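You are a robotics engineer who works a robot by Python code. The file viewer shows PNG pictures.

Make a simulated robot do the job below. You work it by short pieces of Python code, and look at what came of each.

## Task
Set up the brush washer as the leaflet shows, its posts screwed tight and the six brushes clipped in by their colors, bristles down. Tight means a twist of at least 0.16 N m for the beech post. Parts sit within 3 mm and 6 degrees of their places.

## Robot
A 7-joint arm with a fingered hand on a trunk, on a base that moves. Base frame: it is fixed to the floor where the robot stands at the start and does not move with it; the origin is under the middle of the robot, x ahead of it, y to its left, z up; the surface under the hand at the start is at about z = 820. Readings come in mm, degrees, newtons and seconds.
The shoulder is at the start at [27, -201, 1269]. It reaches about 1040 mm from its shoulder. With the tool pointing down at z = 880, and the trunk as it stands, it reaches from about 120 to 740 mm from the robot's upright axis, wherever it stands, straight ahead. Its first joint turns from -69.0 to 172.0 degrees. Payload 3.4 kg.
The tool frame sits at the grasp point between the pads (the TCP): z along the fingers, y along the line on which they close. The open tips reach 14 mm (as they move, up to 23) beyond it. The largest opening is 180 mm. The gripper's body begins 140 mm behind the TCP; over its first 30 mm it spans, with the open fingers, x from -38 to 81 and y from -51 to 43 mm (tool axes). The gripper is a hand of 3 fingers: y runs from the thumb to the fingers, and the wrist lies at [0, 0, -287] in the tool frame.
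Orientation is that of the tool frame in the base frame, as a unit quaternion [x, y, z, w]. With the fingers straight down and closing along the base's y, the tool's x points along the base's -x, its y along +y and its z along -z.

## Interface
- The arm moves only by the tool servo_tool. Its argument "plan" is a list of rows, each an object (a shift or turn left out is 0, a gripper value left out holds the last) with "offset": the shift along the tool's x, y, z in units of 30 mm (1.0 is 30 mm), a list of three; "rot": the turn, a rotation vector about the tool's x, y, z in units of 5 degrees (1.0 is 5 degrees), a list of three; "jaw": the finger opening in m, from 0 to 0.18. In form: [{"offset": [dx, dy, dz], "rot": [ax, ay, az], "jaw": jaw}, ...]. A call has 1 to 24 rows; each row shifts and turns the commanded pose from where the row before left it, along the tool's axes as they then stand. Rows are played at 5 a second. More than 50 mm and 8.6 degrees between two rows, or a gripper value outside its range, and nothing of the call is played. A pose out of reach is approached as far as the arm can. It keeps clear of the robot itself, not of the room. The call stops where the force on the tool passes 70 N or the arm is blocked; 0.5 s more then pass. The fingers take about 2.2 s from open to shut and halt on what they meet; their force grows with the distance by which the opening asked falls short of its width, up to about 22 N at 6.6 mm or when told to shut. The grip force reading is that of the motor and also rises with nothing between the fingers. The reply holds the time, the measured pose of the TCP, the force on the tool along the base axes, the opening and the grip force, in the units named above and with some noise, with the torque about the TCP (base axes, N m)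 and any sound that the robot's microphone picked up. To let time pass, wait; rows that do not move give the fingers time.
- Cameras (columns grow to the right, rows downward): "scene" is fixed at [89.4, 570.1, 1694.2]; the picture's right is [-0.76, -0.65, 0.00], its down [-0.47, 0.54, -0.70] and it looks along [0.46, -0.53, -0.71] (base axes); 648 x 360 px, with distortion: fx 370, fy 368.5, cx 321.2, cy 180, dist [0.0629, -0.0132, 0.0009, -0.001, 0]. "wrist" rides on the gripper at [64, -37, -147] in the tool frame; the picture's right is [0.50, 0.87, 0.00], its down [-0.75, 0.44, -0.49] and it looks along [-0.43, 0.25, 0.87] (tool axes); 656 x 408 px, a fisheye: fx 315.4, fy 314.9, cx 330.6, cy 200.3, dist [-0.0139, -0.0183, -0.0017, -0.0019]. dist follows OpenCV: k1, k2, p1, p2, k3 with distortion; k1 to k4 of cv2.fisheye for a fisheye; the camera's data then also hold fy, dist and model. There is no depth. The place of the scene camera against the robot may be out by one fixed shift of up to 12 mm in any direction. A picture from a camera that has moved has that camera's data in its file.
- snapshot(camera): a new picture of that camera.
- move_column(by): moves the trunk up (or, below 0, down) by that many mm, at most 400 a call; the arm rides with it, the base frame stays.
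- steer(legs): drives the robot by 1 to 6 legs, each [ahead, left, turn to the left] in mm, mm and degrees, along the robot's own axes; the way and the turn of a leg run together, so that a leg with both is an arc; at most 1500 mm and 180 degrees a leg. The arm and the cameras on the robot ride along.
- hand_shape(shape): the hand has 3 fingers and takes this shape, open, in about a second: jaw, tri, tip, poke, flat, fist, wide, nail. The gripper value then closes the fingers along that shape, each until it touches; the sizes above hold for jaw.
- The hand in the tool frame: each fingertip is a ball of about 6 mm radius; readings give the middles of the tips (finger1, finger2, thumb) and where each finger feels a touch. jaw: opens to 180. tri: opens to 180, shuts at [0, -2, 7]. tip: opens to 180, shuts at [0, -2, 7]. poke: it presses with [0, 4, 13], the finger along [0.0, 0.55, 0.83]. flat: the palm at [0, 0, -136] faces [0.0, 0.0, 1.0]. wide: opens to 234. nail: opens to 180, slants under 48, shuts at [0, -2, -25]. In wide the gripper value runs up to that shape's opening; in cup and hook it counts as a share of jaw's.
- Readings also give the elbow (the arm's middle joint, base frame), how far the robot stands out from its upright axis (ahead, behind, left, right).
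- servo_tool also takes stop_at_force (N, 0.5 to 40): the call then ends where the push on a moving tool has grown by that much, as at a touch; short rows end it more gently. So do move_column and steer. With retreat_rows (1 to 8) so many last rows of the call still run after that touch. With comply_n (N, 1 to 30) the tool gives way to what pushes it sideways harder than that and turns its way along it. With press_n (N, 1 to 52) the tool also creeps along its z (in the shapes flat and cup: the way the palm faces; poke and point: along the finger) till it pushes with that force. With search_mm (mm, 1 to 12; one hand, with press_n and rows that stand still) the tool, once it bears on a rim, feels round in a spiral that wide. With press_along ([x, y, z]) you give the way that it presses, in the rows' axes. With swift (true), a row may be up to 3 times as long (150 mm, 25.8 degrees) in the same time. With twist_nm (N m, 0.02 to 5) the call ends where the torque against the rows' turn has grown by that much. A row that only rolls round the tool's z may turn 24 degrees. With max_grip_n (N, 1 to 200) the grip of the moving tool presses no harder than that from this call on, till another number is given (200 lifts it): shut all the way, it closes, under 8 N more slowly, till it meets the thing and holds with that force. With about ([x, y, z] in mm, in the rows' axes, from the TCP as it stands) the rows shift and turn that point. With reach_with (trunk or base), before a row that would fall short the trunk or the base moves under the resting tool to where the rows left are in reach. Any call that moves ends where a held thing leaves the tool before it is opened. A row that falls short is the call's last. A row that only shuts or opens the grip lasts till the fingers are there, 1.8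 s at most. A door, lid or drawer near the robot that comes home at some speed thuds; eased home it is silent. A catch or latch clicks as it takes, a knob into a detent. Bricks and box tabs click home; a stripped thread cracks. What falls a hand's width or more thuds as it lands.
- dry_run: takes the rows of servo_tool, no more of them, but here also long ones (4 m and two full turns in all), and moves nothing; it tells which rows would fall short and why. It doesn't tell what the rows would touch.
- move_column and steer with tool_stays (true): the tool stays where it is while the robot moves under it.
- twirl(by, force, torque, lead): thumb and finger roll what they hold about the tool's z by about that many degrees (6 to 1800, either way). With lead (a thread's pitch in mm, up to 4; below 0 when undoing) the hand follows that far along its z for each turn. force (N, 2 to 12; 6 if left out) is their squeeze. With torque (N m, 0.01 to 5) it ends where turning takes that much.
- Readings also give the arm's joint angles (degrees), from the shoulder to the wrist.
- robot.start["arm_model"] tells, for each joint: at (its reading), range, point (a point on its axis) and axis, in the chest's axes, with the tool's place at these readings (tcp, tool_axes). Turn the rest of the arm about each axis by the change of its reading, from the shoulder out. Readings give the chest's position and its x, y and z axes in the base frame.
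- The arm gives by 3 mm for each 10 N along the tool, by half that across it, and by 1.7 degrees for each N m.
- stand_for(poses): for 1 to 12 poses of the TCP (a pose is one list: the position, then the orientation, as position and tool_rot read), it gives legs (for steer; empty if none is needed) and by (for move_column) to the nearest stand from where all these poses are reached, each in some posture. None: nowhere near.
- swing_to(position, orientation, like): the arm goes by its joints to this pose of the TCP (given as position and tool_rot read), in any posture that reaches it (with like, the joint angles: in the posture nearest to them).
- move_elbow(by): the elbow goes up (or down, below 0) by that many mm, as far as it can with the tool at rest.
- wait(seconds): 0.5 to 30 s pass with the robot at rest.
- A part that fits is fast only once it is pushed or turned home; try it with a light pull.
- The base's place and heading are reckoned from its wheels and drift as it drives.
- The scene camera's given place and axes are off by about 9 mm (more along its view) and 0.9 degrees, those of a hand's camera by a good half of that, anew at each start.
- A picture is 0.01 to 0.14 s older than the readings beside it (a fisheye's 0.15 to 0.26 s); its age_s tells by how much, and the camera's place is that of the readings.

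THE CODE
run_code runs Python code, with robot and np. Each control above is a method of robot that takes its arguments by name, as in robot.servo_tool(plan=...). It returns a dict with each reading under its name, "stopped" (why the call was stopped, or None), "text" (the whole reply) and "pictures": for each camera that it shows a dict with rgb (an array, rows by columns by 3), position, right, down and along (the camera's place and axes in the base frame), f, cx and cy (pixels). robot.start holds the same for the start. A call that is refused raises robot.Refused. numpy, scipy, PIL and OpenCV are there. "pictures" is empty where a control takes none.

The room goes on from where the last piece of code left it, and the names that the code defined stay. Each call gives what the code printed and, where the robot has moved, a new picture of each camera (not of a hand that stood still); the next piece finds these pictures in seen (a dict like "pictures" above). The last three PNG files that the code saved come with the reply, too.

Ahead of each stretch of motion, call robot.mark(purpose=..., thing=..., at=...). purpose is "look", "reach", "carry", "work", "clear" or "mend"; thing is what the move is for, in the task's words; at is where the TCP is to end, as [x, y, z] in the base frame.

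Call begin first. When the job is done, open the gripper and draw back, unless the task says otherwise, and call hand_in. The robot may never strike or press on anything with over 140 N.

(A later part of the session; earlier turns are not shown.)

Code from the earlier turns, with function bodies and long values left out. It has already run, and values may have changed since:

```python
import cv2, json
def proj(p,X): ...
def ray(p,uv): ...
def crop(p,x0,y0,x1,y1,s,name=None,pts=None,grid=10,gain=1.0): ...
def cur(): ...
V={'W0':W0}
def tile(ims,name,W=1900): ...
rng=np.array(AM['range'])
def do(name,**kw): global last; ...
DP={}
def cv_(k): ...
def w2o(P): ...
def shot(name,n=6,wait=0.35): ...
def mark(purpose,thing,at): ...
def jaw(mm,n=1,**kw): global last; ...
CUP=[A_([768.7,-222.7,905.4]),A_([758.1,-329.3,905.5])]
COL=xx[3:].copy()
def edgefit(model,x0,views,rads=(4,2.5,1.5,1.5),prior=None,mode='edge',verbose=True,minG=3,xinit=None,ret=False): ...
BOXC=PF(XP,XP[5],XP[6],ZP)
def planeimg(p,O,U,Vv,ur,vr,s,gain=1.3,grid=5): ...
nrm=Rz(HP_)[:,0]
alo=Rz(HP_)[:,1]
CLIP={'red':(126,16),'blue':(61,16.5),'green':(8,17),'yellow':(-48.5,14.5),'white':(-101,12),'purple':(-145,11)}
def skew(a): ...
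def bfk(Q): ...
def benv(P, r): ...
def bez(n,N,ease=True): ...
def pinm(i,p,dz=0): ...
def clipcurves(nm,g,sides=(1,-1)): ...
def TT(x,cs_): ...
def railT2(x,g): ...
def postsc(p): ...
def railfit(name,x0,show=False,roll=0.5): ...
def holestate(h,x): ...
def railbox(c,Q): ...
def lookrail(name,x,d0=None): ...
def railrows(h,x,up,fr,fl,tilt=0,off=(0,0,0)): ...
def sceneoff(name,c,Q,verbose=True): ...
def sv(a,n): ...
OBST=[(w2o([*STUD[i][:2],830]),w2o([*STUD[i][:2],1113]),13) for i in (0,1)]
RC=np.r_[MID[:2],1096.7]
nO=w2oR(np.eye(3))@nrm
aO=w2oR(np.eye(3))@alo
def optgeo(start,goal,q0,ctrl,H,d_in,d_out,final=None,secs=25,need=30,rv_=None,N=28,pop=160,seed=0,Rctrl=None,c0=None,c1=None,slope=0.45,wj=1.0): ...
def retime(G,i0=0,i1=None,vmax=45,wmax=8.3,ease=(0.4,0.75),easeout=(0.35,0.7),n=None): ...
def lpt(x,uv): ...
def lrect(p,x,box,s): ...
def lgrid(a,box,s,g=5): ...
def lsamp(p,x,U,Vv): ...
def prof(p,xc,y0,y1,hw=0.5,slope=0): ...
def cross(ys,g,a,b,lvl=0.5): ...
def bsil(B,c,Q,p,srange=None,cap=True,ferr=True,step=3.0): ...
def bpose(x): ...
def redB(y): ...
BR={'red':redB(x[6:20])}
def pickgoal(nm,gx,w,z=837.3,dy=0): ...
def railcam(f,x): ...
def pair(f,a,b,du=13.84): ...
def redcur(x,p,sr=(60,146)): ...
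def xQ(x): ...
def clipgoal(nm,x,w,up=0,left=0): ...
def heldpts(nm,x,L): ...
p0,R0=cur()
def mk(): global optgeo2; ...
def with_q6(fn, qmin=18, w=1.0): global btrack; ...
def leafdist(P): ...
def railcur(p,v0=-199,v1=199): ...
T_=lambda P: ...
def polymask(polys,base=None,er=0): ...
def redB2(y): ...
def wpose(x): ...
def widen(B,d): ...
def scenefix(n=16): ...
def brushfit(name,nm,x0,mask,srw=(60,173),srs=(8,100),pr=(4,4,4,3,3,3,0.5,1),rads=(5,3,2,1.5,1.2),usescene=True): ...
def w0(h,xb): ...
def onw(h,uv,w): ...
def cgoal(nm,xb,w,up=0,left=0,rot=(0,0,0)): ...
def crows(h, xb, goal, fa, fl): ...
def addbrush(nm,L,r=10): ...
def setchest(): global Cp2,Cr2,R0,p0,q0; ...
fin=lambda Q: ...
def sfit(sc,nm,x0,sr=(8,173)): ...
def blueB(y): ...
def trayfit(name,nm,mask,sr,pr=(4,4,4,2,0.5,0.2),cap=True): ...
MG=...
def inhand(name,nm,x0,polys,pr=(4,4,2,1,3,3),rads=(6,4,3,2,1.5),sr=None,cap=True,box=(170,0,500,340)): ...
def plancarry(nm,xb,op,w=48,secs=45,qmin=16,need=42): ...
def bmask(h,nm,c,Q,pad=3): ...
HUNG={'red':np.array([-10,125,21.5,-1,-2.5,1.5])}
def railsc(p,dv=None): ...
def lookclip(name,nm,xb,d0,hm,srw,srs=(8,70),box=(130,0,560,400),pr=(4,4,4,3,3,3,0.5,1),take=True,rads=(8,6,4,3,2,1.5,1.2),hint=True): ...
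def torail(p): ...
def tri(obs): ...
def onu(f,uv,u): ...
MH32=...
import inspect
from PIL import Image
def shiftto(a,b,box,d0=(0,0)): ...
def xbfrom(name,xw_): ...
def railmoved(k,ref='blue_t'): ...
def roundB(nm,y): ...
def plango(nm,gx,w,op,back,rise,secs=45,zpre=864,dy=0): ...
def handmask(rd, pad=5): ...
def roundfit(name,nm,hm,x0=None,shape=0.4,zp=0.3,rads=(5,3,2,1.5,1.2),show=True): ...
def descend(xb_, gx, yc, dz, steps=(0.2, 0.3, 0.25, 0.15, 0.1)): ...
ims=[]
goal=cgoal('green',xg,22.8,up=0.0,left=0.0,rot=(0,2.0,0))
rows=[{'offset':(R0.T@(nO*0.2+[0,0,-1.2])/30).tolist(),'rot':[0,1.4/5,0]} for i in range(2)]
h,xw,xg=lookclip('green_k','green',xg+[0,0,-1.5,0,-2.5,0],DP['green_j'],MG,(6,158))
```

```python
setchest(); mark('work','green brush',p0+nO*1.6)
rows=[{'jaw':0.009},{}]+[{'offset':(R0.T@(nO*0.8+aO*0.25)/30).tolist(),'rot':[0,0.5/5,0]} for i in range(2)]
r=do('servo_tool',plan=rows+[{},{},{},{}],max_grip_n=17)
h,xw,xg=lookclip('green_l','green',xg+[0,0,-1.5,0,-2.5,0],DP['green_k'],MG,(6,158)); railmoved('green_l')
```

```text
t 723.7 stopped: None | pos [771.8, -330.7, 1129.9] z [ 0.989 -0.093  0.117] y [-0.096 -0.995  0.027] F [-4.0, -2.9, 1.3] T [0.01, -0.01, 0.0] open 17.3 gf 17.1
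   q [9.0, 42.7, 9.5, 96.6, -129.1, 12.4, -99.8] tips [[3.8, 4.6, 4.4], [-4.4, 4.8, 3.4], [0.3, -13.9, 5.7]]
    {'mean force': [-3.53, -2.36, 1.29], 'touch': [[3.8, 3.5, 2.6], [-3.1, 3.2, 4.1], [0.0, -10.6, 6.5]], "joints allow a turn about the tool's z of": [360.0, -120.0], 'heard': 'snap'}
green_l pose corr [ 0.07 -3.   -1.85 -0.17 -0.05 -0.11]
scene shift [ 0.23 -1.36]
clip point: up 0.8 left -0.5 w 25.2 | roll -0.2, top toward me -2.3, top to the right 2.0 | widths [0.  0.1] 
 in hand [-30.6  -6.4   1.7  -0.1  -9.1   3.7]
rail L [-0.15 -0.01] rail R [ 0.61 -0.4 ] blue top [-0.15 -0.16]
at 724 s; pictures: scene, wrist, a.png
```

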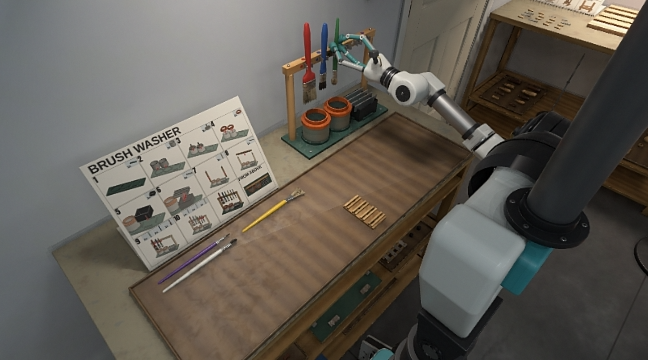

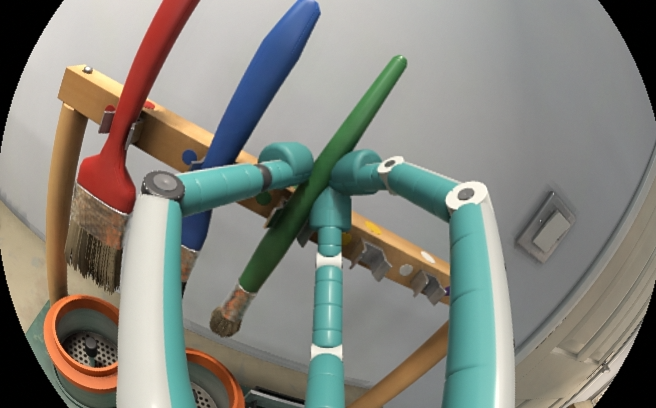

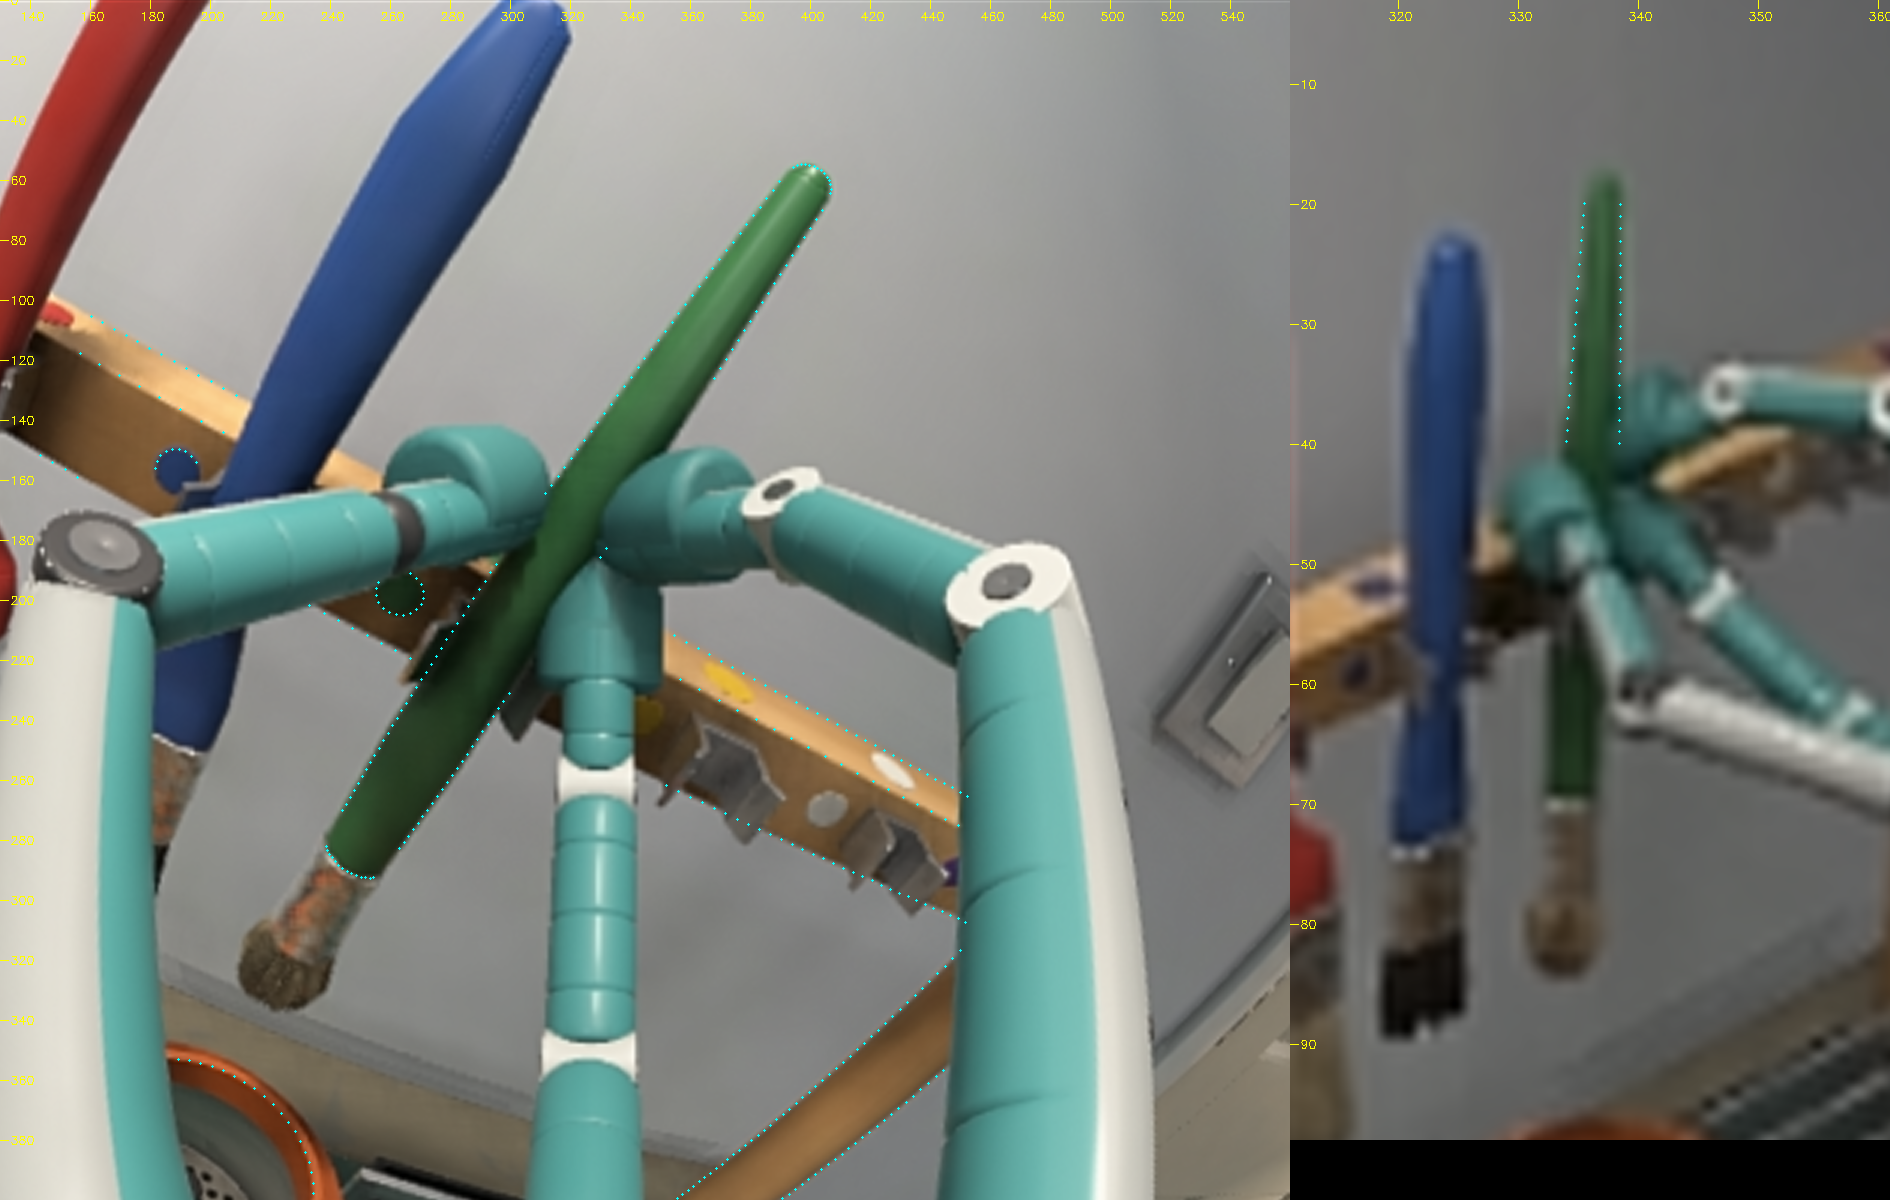

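```python
mark('clear','green brush',cur()[0])
r=jaw(30,1,max_grip_n=6.5)
h,xw,xg2=lookclip('green_m','green',xg,DP['green_l'],MH32,(6,158)); railmoved('green_m'); HUNG['green']=xw[:6].copy(); addbrush('green',220,11)
```

```text
t 725.6 stopped: None | pos [771.9, -329.5, 1129.3] z [ 0.989 -0.09   0.114] y [-0.094 -0.995  0.027] F [1.1, -0.7, -0.1] T [-0.01, 0.03, -0.01] open 30.0 gf 0.1
   q [9.0, 42.8, 9.5, 96.6, -129.0, 12.4, -99.8] tips [[17.9, 9.7, 6.5], [-17.9, 9.4, 6.6], [0.3, -22.0, 8.1]]
    {'mean force': [-0.8, -0.58, -0.01], "joints allow a turn about the tool's z of": [360.0, -120.0], 'heard': 'pop'}
green_m pose corr [ 0.36 -2.66 -2.48 -0.07  0.1  -0.13]
scene shift [ 0.48 -1.6 ]
clip point: up 0.8 left 1.6 w 25.0 | roll -0.1, top toward me -3.4, top to the right 0.8 | widths [ 0.3 -0.1] 
 in hand [-30.6  -7.9   0.9  -0.  -10.    2.5]
rail L [-0.  0.] rail R [ 0.59 -0.64] blue top [ 0.01 -0.03]
at 726 s; pictures: scene, wrist, a.png
```

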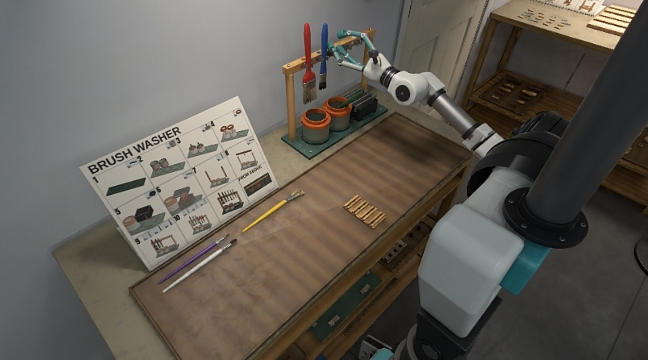

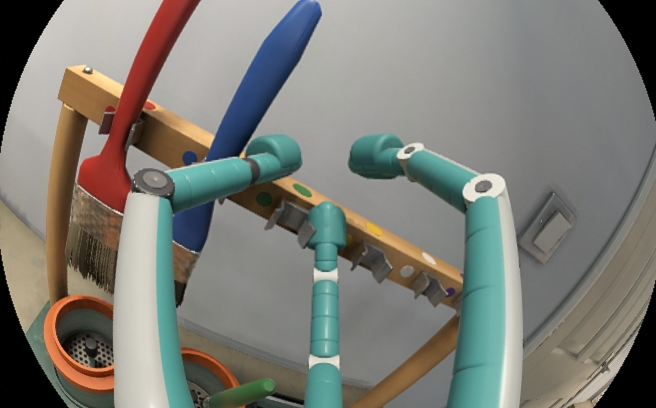

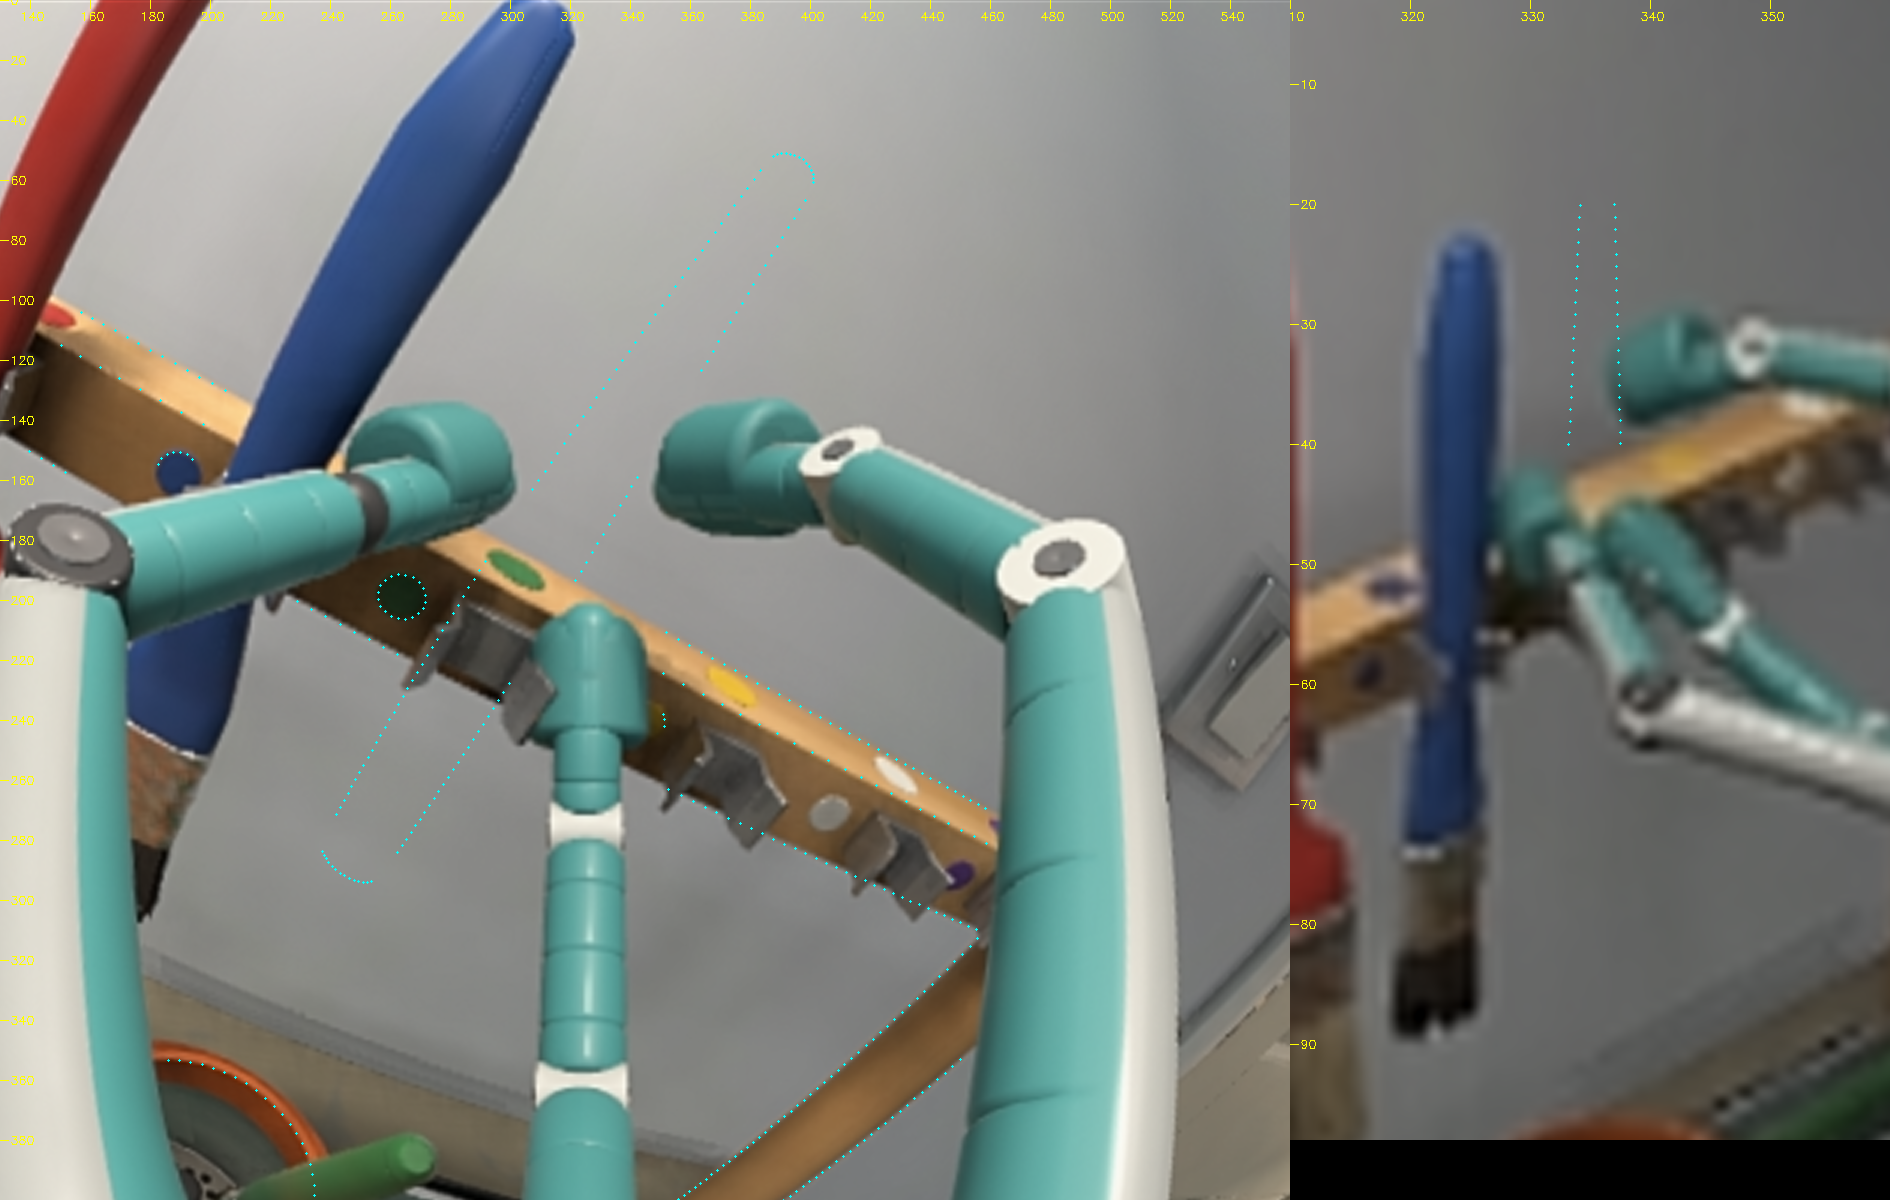

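```python
del HUNG['green']; OBST.pop()
sc=V['green_m']['sc']; sc0=V['green_a']['sc']; h=cv_('green_m')
tile([crop(V['red_s']['sc'],295,75,390,145,9.5,grid=10,gain=1.5),crop(sc,295,75,390,145,9.5,grid=10,gain=1.5),crop(h,120,320,340,408,6,grid=20,gain=1.4)],'a.png')
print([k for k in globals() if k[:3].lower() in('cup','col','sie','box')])
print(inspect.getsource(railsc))
```

```text
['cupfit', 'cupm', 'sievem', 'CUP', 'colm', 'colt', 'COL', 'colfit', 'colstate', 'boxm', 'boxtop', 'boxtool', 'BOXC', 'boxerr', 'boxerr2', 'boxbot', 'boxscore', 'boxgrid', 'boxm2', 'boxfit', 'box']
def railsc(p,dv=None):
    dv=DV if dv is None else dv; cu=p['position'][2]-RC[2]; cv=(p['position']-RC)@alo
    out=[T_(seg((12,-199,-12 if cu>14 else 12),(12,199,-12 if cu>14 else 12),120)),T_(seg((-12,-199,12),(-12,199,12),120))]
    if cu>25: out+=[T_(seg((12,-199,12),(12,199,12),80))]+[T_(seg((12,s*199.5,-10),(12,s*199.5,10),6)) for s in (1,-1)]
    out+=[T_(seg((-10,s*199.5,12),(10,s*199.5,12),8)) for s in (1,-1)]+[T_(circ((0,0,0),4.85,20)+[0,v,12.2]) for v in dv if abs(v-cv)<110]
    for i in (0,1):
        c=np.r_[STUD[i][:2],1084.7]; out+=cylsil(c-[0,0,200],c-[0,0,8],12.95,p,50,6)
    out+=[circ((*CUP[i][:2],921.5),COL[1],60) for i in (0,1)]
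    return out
at 726 s; pictures: a.png
```

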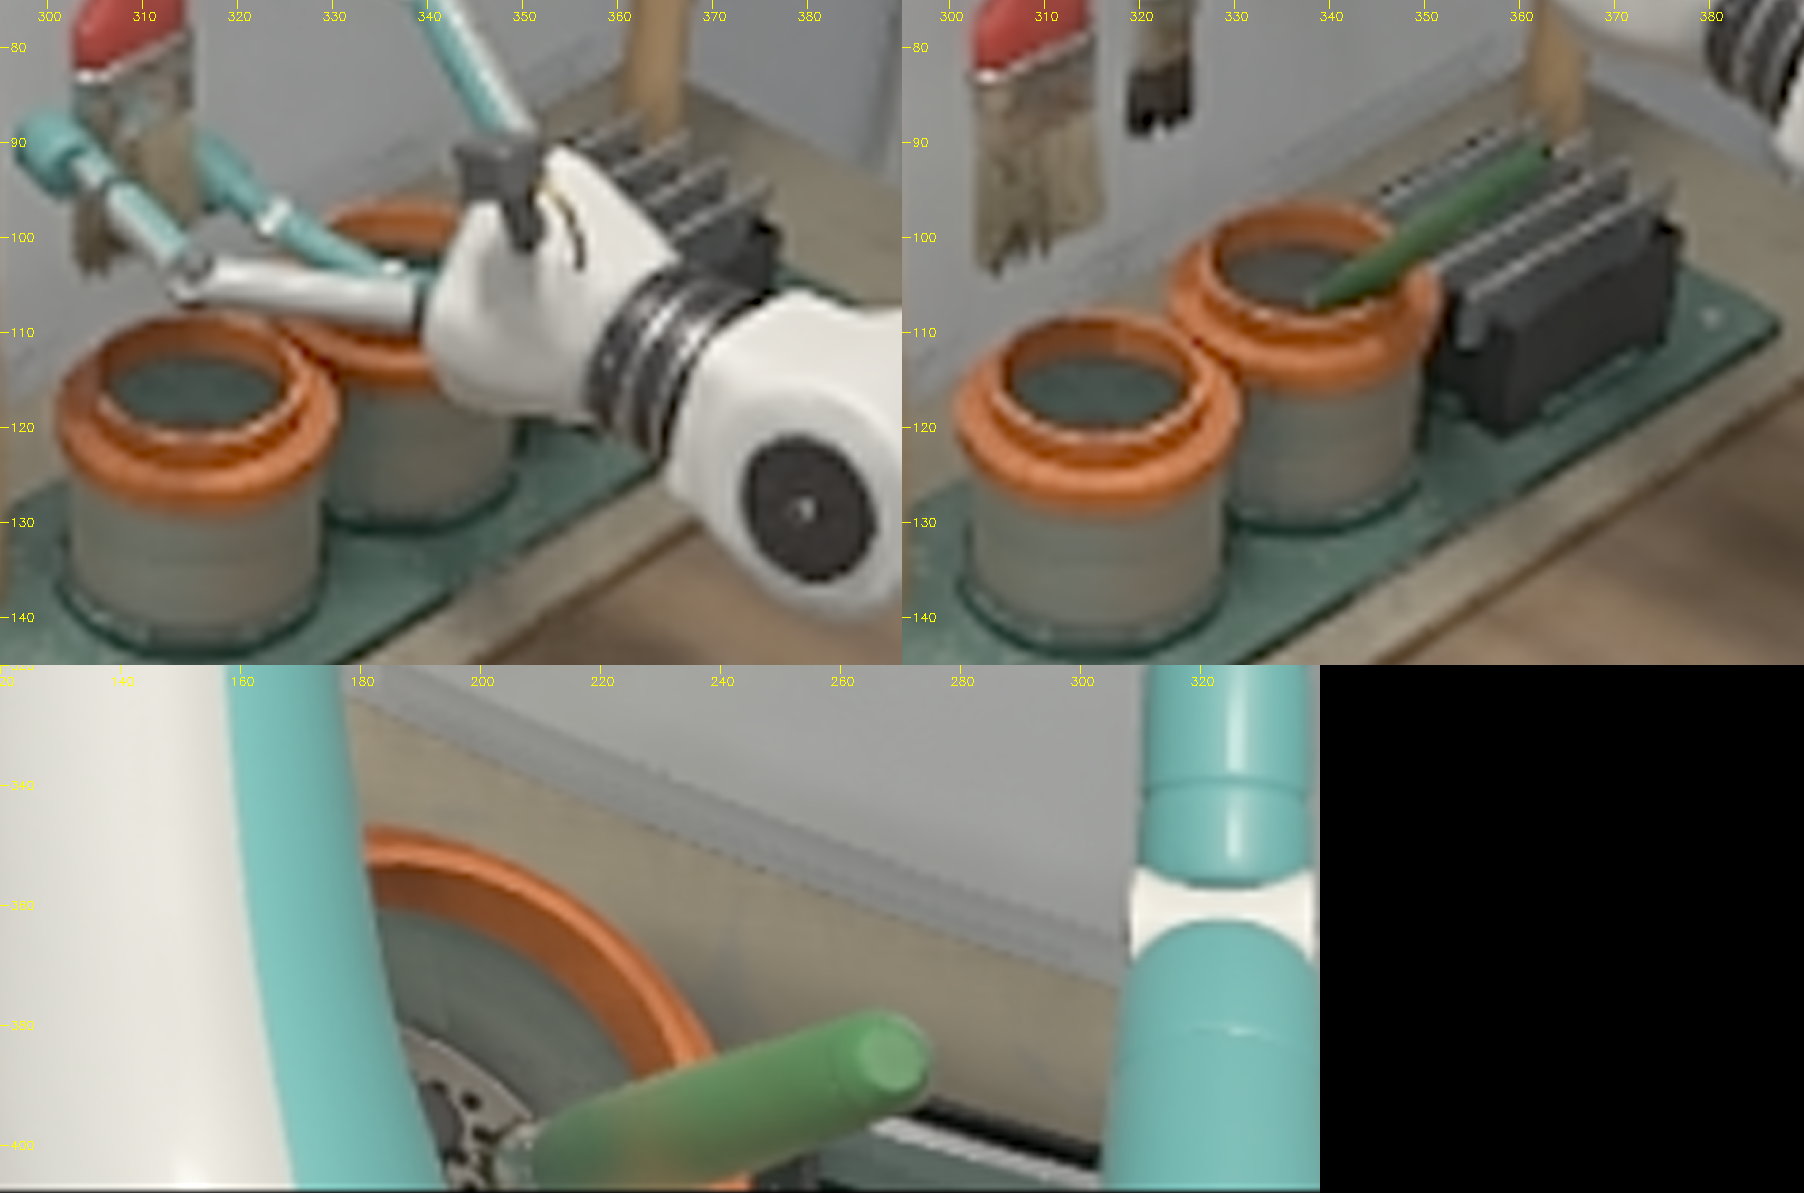

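```python
h=shot('green_n',10,wait=0.5); DP['green_n']=DP['green_m'].copy(); h=cv_('green_n'); sc=scenefix(); sc['position']=np.array(V['green_a']['sc']['position']); V['green_n']['sc']=sc
a=V['green_a']['sc']['rgb']; b=sc['rgb']
for nm_,bx in (('cupA',(300,108,322,132)),('collarB left',(322,96,334,116)),('slats right',(364,88,380,104)),('box',(354,104,378,122))): print(nm_,shiftto(V['green_i']['sc']['rgb'],b,bx))
tile([crop(sc,315,80,385,135,12,grid=10,gain=1.5),crop(h,170,335,300,408,7,grid=10,gain=1.4)],'a.png')
print(CUP,COL,RC,nrm,alo)
```

```text
scene shift [ 0.45 -1.57]
cupA (array([-0.01165561, -0.00568988]), np.float64(1.8000135957567747))
collarB left (array([-0.1022733, -0.1032126]), np.float64(5.962861314439991))
slats right (array([-0.01092449, -0.01398669]), np.float64(1.8403127084419688))
box (array([-0.0210218 ,  0.03127055]), np.float64(2.3832623060040894))
[array([ 768.5, -223.5,  905.4]), array([ 758.1, -329.3,  905.5])] [38.89804857 35.73160787 50.40563632 13.07043412] [ 802.05 -341.6  1096.7 ] [ 0.99514186 -0.09845136 -0.        ] [0.09845136 0.99514186 0.        ]
at 726 s; pictures: a.png
```

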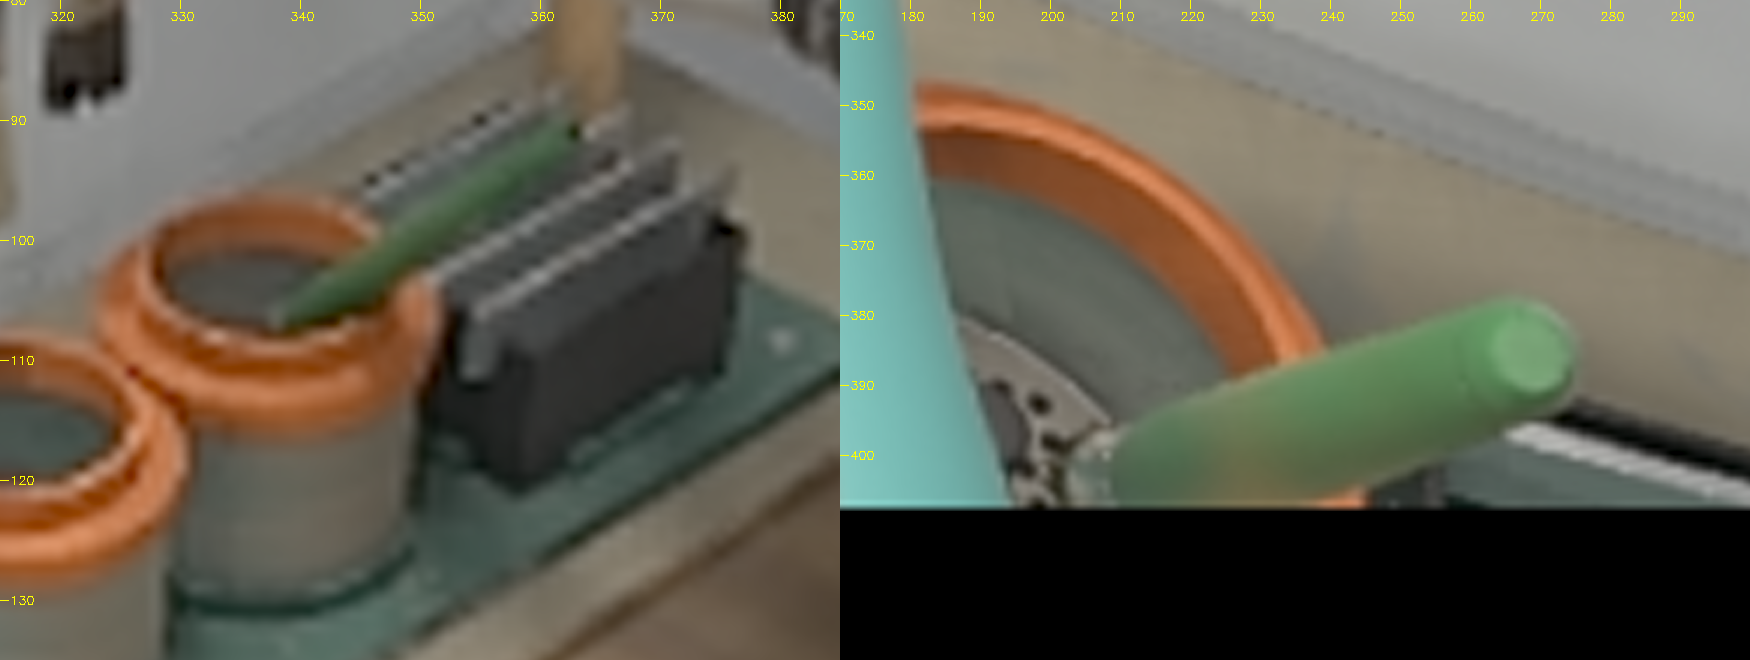

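```python
def rw(P): P=np.array(P)-RC; return np.array([-P@nrm,P@alo,P[2]+RC[2]]).round(1)
E=tri([(h,(268.7,385.7)),(sc,(362.3,91.3))]); F_=tri([(h,(212,402)),(sc,(338.3,106.9))]); print(E,F_)
```

```text
[ 714.1 -372.3  981.9] [ 769.2 -353.4  882.3]
at 726 s; pictures: none, as the robot has not moved
```

```python
print(proj(h,E),proj(sc,E),proj(h,F_),proj(sc,F_),h['position'],sc['position'])
rh=ray(h,[(268.7,385.7)])[0]; rs=ray(sc,[(362.3,91.3)])[0]; print(rh,rs)
for d in (180,200,220,240,260): P=h['position']+rh*d; print(d,P.round(),proj(sc,P).round(1),'end dia',round(2*7/315*d,1))
print(proj(sc,np.r_[CUP[1][:2],921.5]),proj(h,np.r_[CUP[1][:2],921.5]))
```

```text
[[271.14244684 420.37627912]] [[356.22842341  86.6713729 ]] [[211.57107653 400.05297833]] [[338.82417701 107.1890808 ]] [ 622.739495   -283.61047535 1174.81373049] [  84.43635324  560.10399314 1670.73283157]
[ 0.4969126  -0.35951946 -0.78982506] [ 0.46018891 -0.71152591 -0.53099628]
180 [ 712. -348. 1033.] [[353.6  76.3]] end dia 8.0
200 [ 722. -356. 1017.] [[352.2  78.6]] end dia 8.9
220 [ 732. -363. 1001.] [[350.8  80.9]] end dia 9.8
240 [ 742. -370.  985.] [[349.4  83.2]] end dia 10.7
260 [ 752. -377.  969.] [[348.1  85.3]] end dia 11.6
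[[337.54671247 102.07582167]] [[196.33324422 387.18033386]]
at 726 s; pictures: none, as the robot has not moved
```

```python
r=do('wait',seconds=2)
h=shot('green_n',10,wait=0.3); DP['green_n']=DP['green_m'].copy(); h=cv_('green_n'); sc=scenefix(); sc['position']=np.array(V['green_a']['sc']['position']); V['green_n']['sc']=sc
tile([crop(sc,290,70,420,175,8,grid=10,gain=1.5),crop(h,100,300,400,408,5,grid=20,gain=1.4)],'a.png')
Image.fromarray(np.clip(sc['rgb'],0,255).astype(np.uint8)).resize((1296,720),Image.LANCZOS).save('b.png')
```

```text
t 727.6 stopped: None | pos [771.9, -329.5, 1129.3] z [ 0.989 -0.09   0.114] y [-0.094 -0.995  0.027] F [0.1, 0.5, 0.1] T [0.0, -0.04, 0.0] open 29.5 gf 0.0
   q [8.9, 42.8, 9.5, 96.6, -129.0, 12.4, -99.8] tips [[18.8, 10.7, 7.8], [-18.1, 9.8, 7.9], [0.3, -22.0, 8.1]]
    {'mean force': [0.15, -0.06, 0.07]}
scene shift [ 0.45 -1.44]
at 728 s; pictures: scene, wrist, a.png, b.png
```

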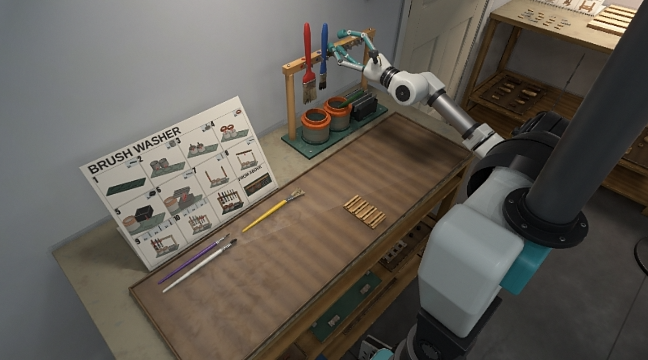

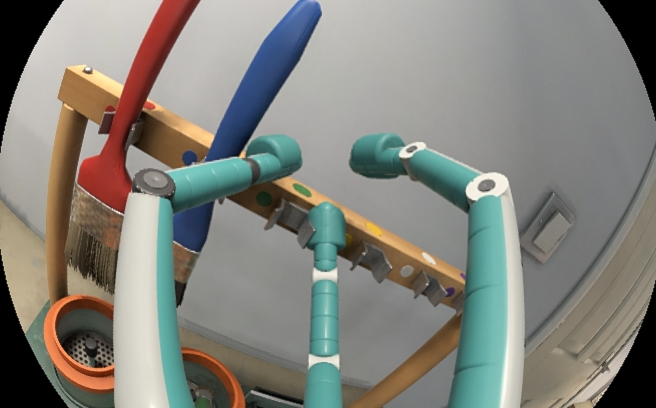

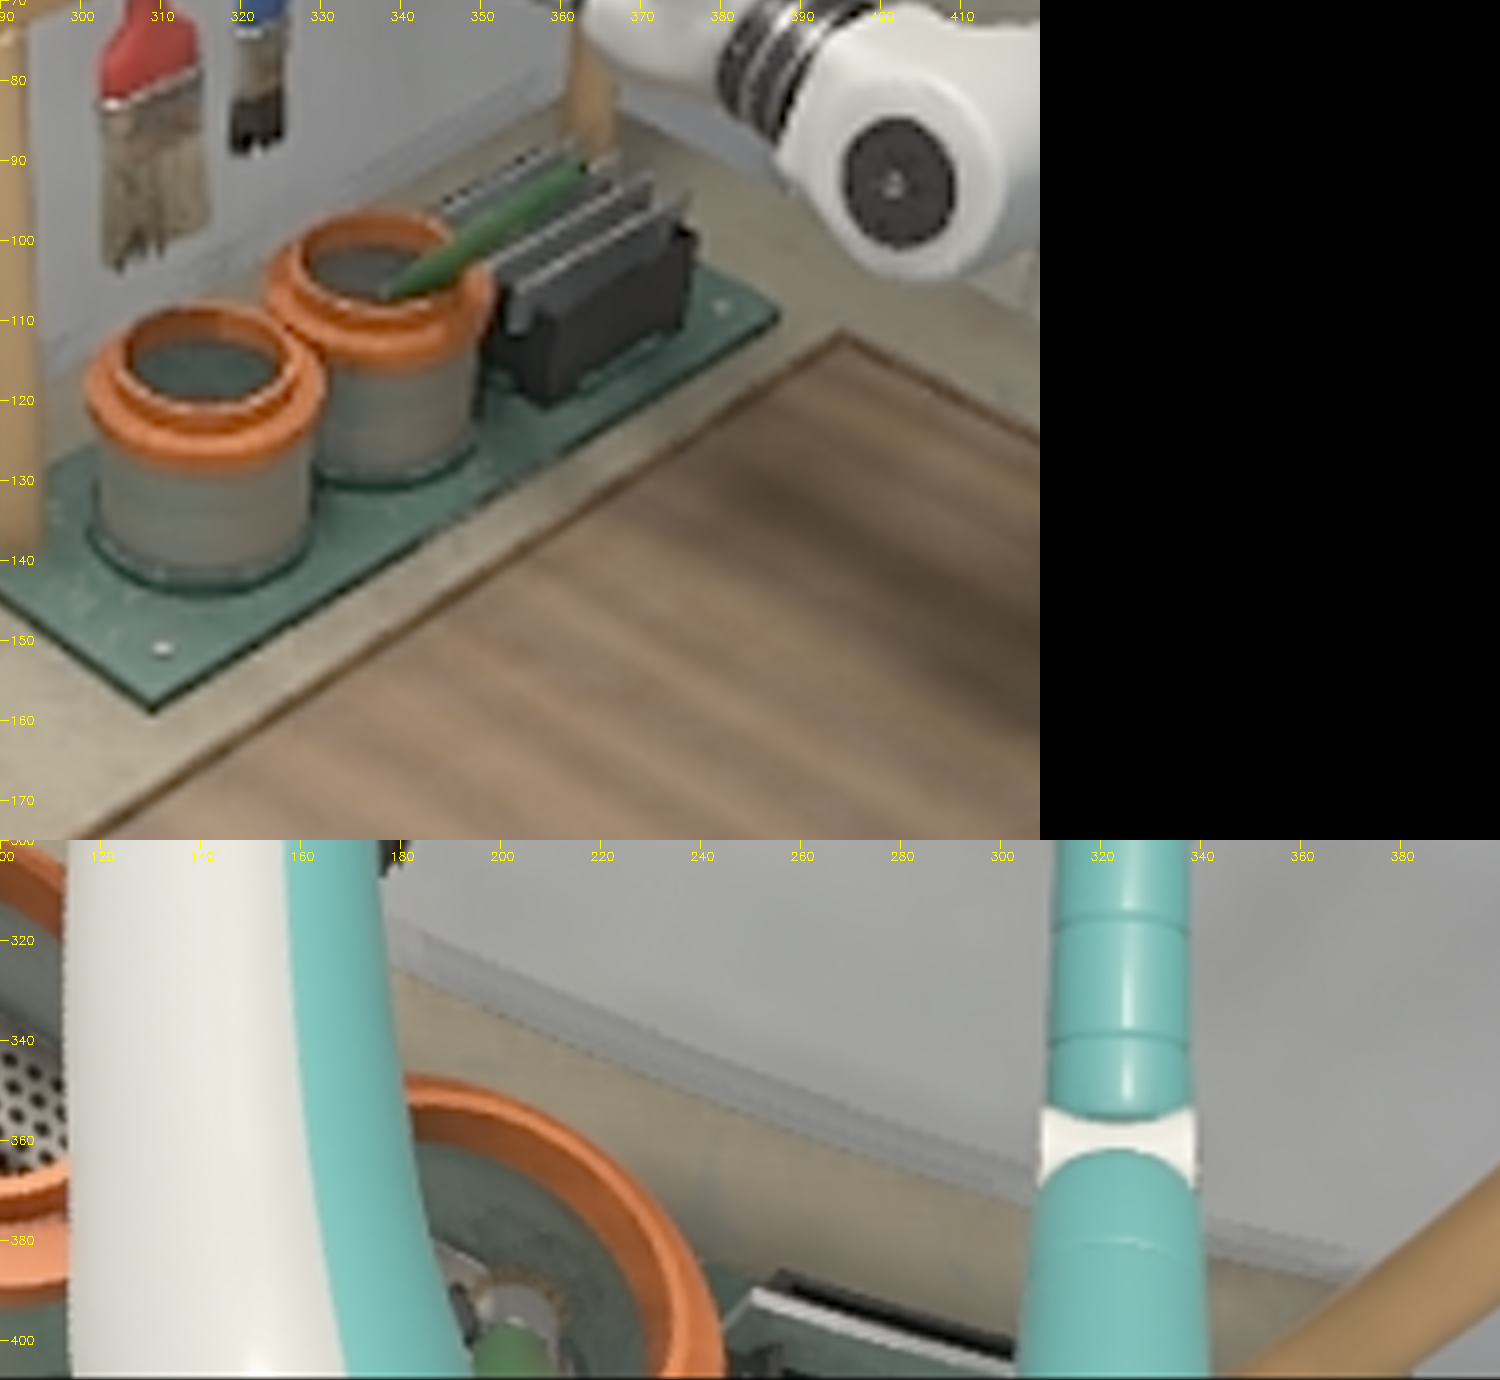

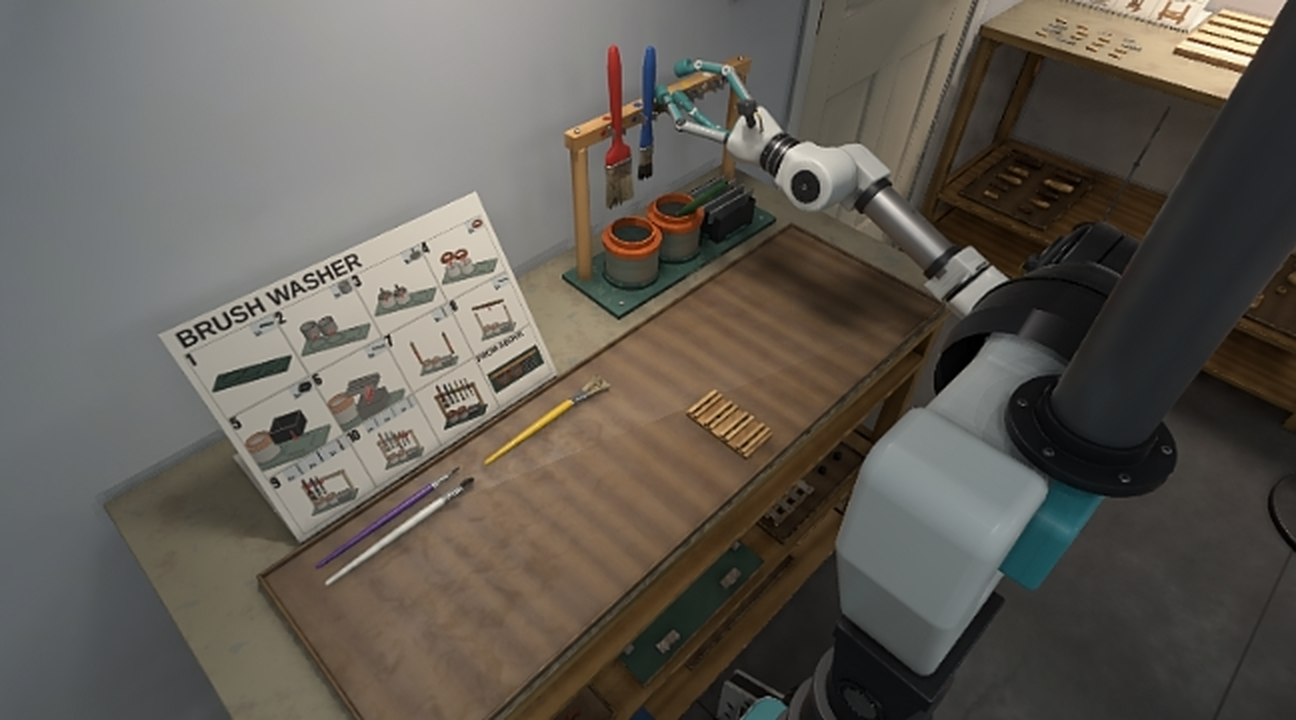

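```python
F_=tri([(h,(201.5,402)),(sc,(338.2,106.9))]); print('F',F_,proj(h,F_),proj(sc,F_))
rs=ray(sc,[(362.6,91.2)])[0]; o=sc['position']
b_=rs@(o-F_); cc=(o-F_)@(o-F_)-163**2; disc=b_*b_-cc
cB=CUP[1][:2]
for d in (-b_-np.sqrt(disc),-b_+np.sqrt(disc)):
    E=o+rs*d; u=(E-F_)/163; s_=(921.5-F_[2])/u[2]; Pr=F_+u*s_; print('E',E.round(),'u',u.round(3),'lean',np.degrees(np.arccos(u[2])).round(1),'at rim height: radial',np.linalg.norm(Pr[:2]-cB).round(1),'s',(163-s_).round(),'tip',(F_-u*57).round(),'tip radial',np.linalg.norm((F_-u*57)[:2]-cB).round(1))
```

```text
F [ 760.2 -340.6  893.2] [[201.12563618 400.07184671]] [[338.69398439 107.15959118]]
E [ 653. -321. 1014.] u [-0.658  0.123  0.743] lean 42.0 at rim height: radial 23.9 s 125.0 tip [ 798. -348.  851.] tip radial 43.6
E [ 770. -503.  879.] u [ 0.063 -0.994 -0.089] lean 95.1 at rim height: radial 304.3 s 480.0 tip [ 757. -284.  898.] tip radial 45.4
at 728 s; pictures: none, as the robot has not moved
```

```python
print(rng, BOXC)
def leanpose(x):
    az,le=np.radians(x[3:5]); u=np.array([np.sin(le)*np.cos(az),np.sin(le)*np.sin(az),np.cos(le)]); y=np.cross([0,0,1],u); y/=np.linalg.norm(y); return np.array(x[:3]),np.stack([u,y,np.cross(u,y)],1)
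u=np.array([-0.658,0.123,0.743]); x0=np.r_[F_+u*(163-110.2),169.4,42]
h['mask']=polymask(MH32+[[(150,300),(180,300),(197,408),(150,408)]])
def m(x,p):
    c,Q=leanpose(x)
    if p is h: return bsil(BR['green'],c,Q,p,srange=(140,160),cap=False,step=1.5)
    B=widen(BR['green'],0.3); B['c']=B['c']+0.3; return bsil(B,c,Q,p,srange=(8,125),ferr=False,step=2)
xl=edgefit(m,x0,[h,sc],rads=(2,1.5,1.2),prior=[3,3,3,4,3],minG=4)
c,Q=leanpose(xl); u=Q[:,0]; Pr=c+u*(921.5-c[2])/u[2]; print('rim radial',np.linalg.norm(Pr[:2]-cB),'end',c+u*110.2,'tip',c-u*110)
tile([crop(sc,325,80,375,120,20,grid=10,gain=1.5,pts=proj(sc,np.vstack(m(xl,sc)))),crop(h,180,370,240,408,14,grid=10,gain=1.4,pts=proj(h,np.vstack(m(xl,h))))],'a.png')
```

```text
[[ -66.  170.]
 [ -23.  147.]
 [-147.  147.]
 [   2.  144.]
 [-164.  164.]
 [-115.  115.]
 [-172.  172.]] [ 746.71215785 -445.46941962  830.7       ]
[ 721.77 -335.46  930.78  169.44   43.33] n 137 med 0.25
rim radial 28.792786565246256 end [ 647.42176667 -321.60268441 1010.93696442] tip [ 795.9752691  -349.29673177  850.7716228 ]
at 728 s; pictures: a.png
```

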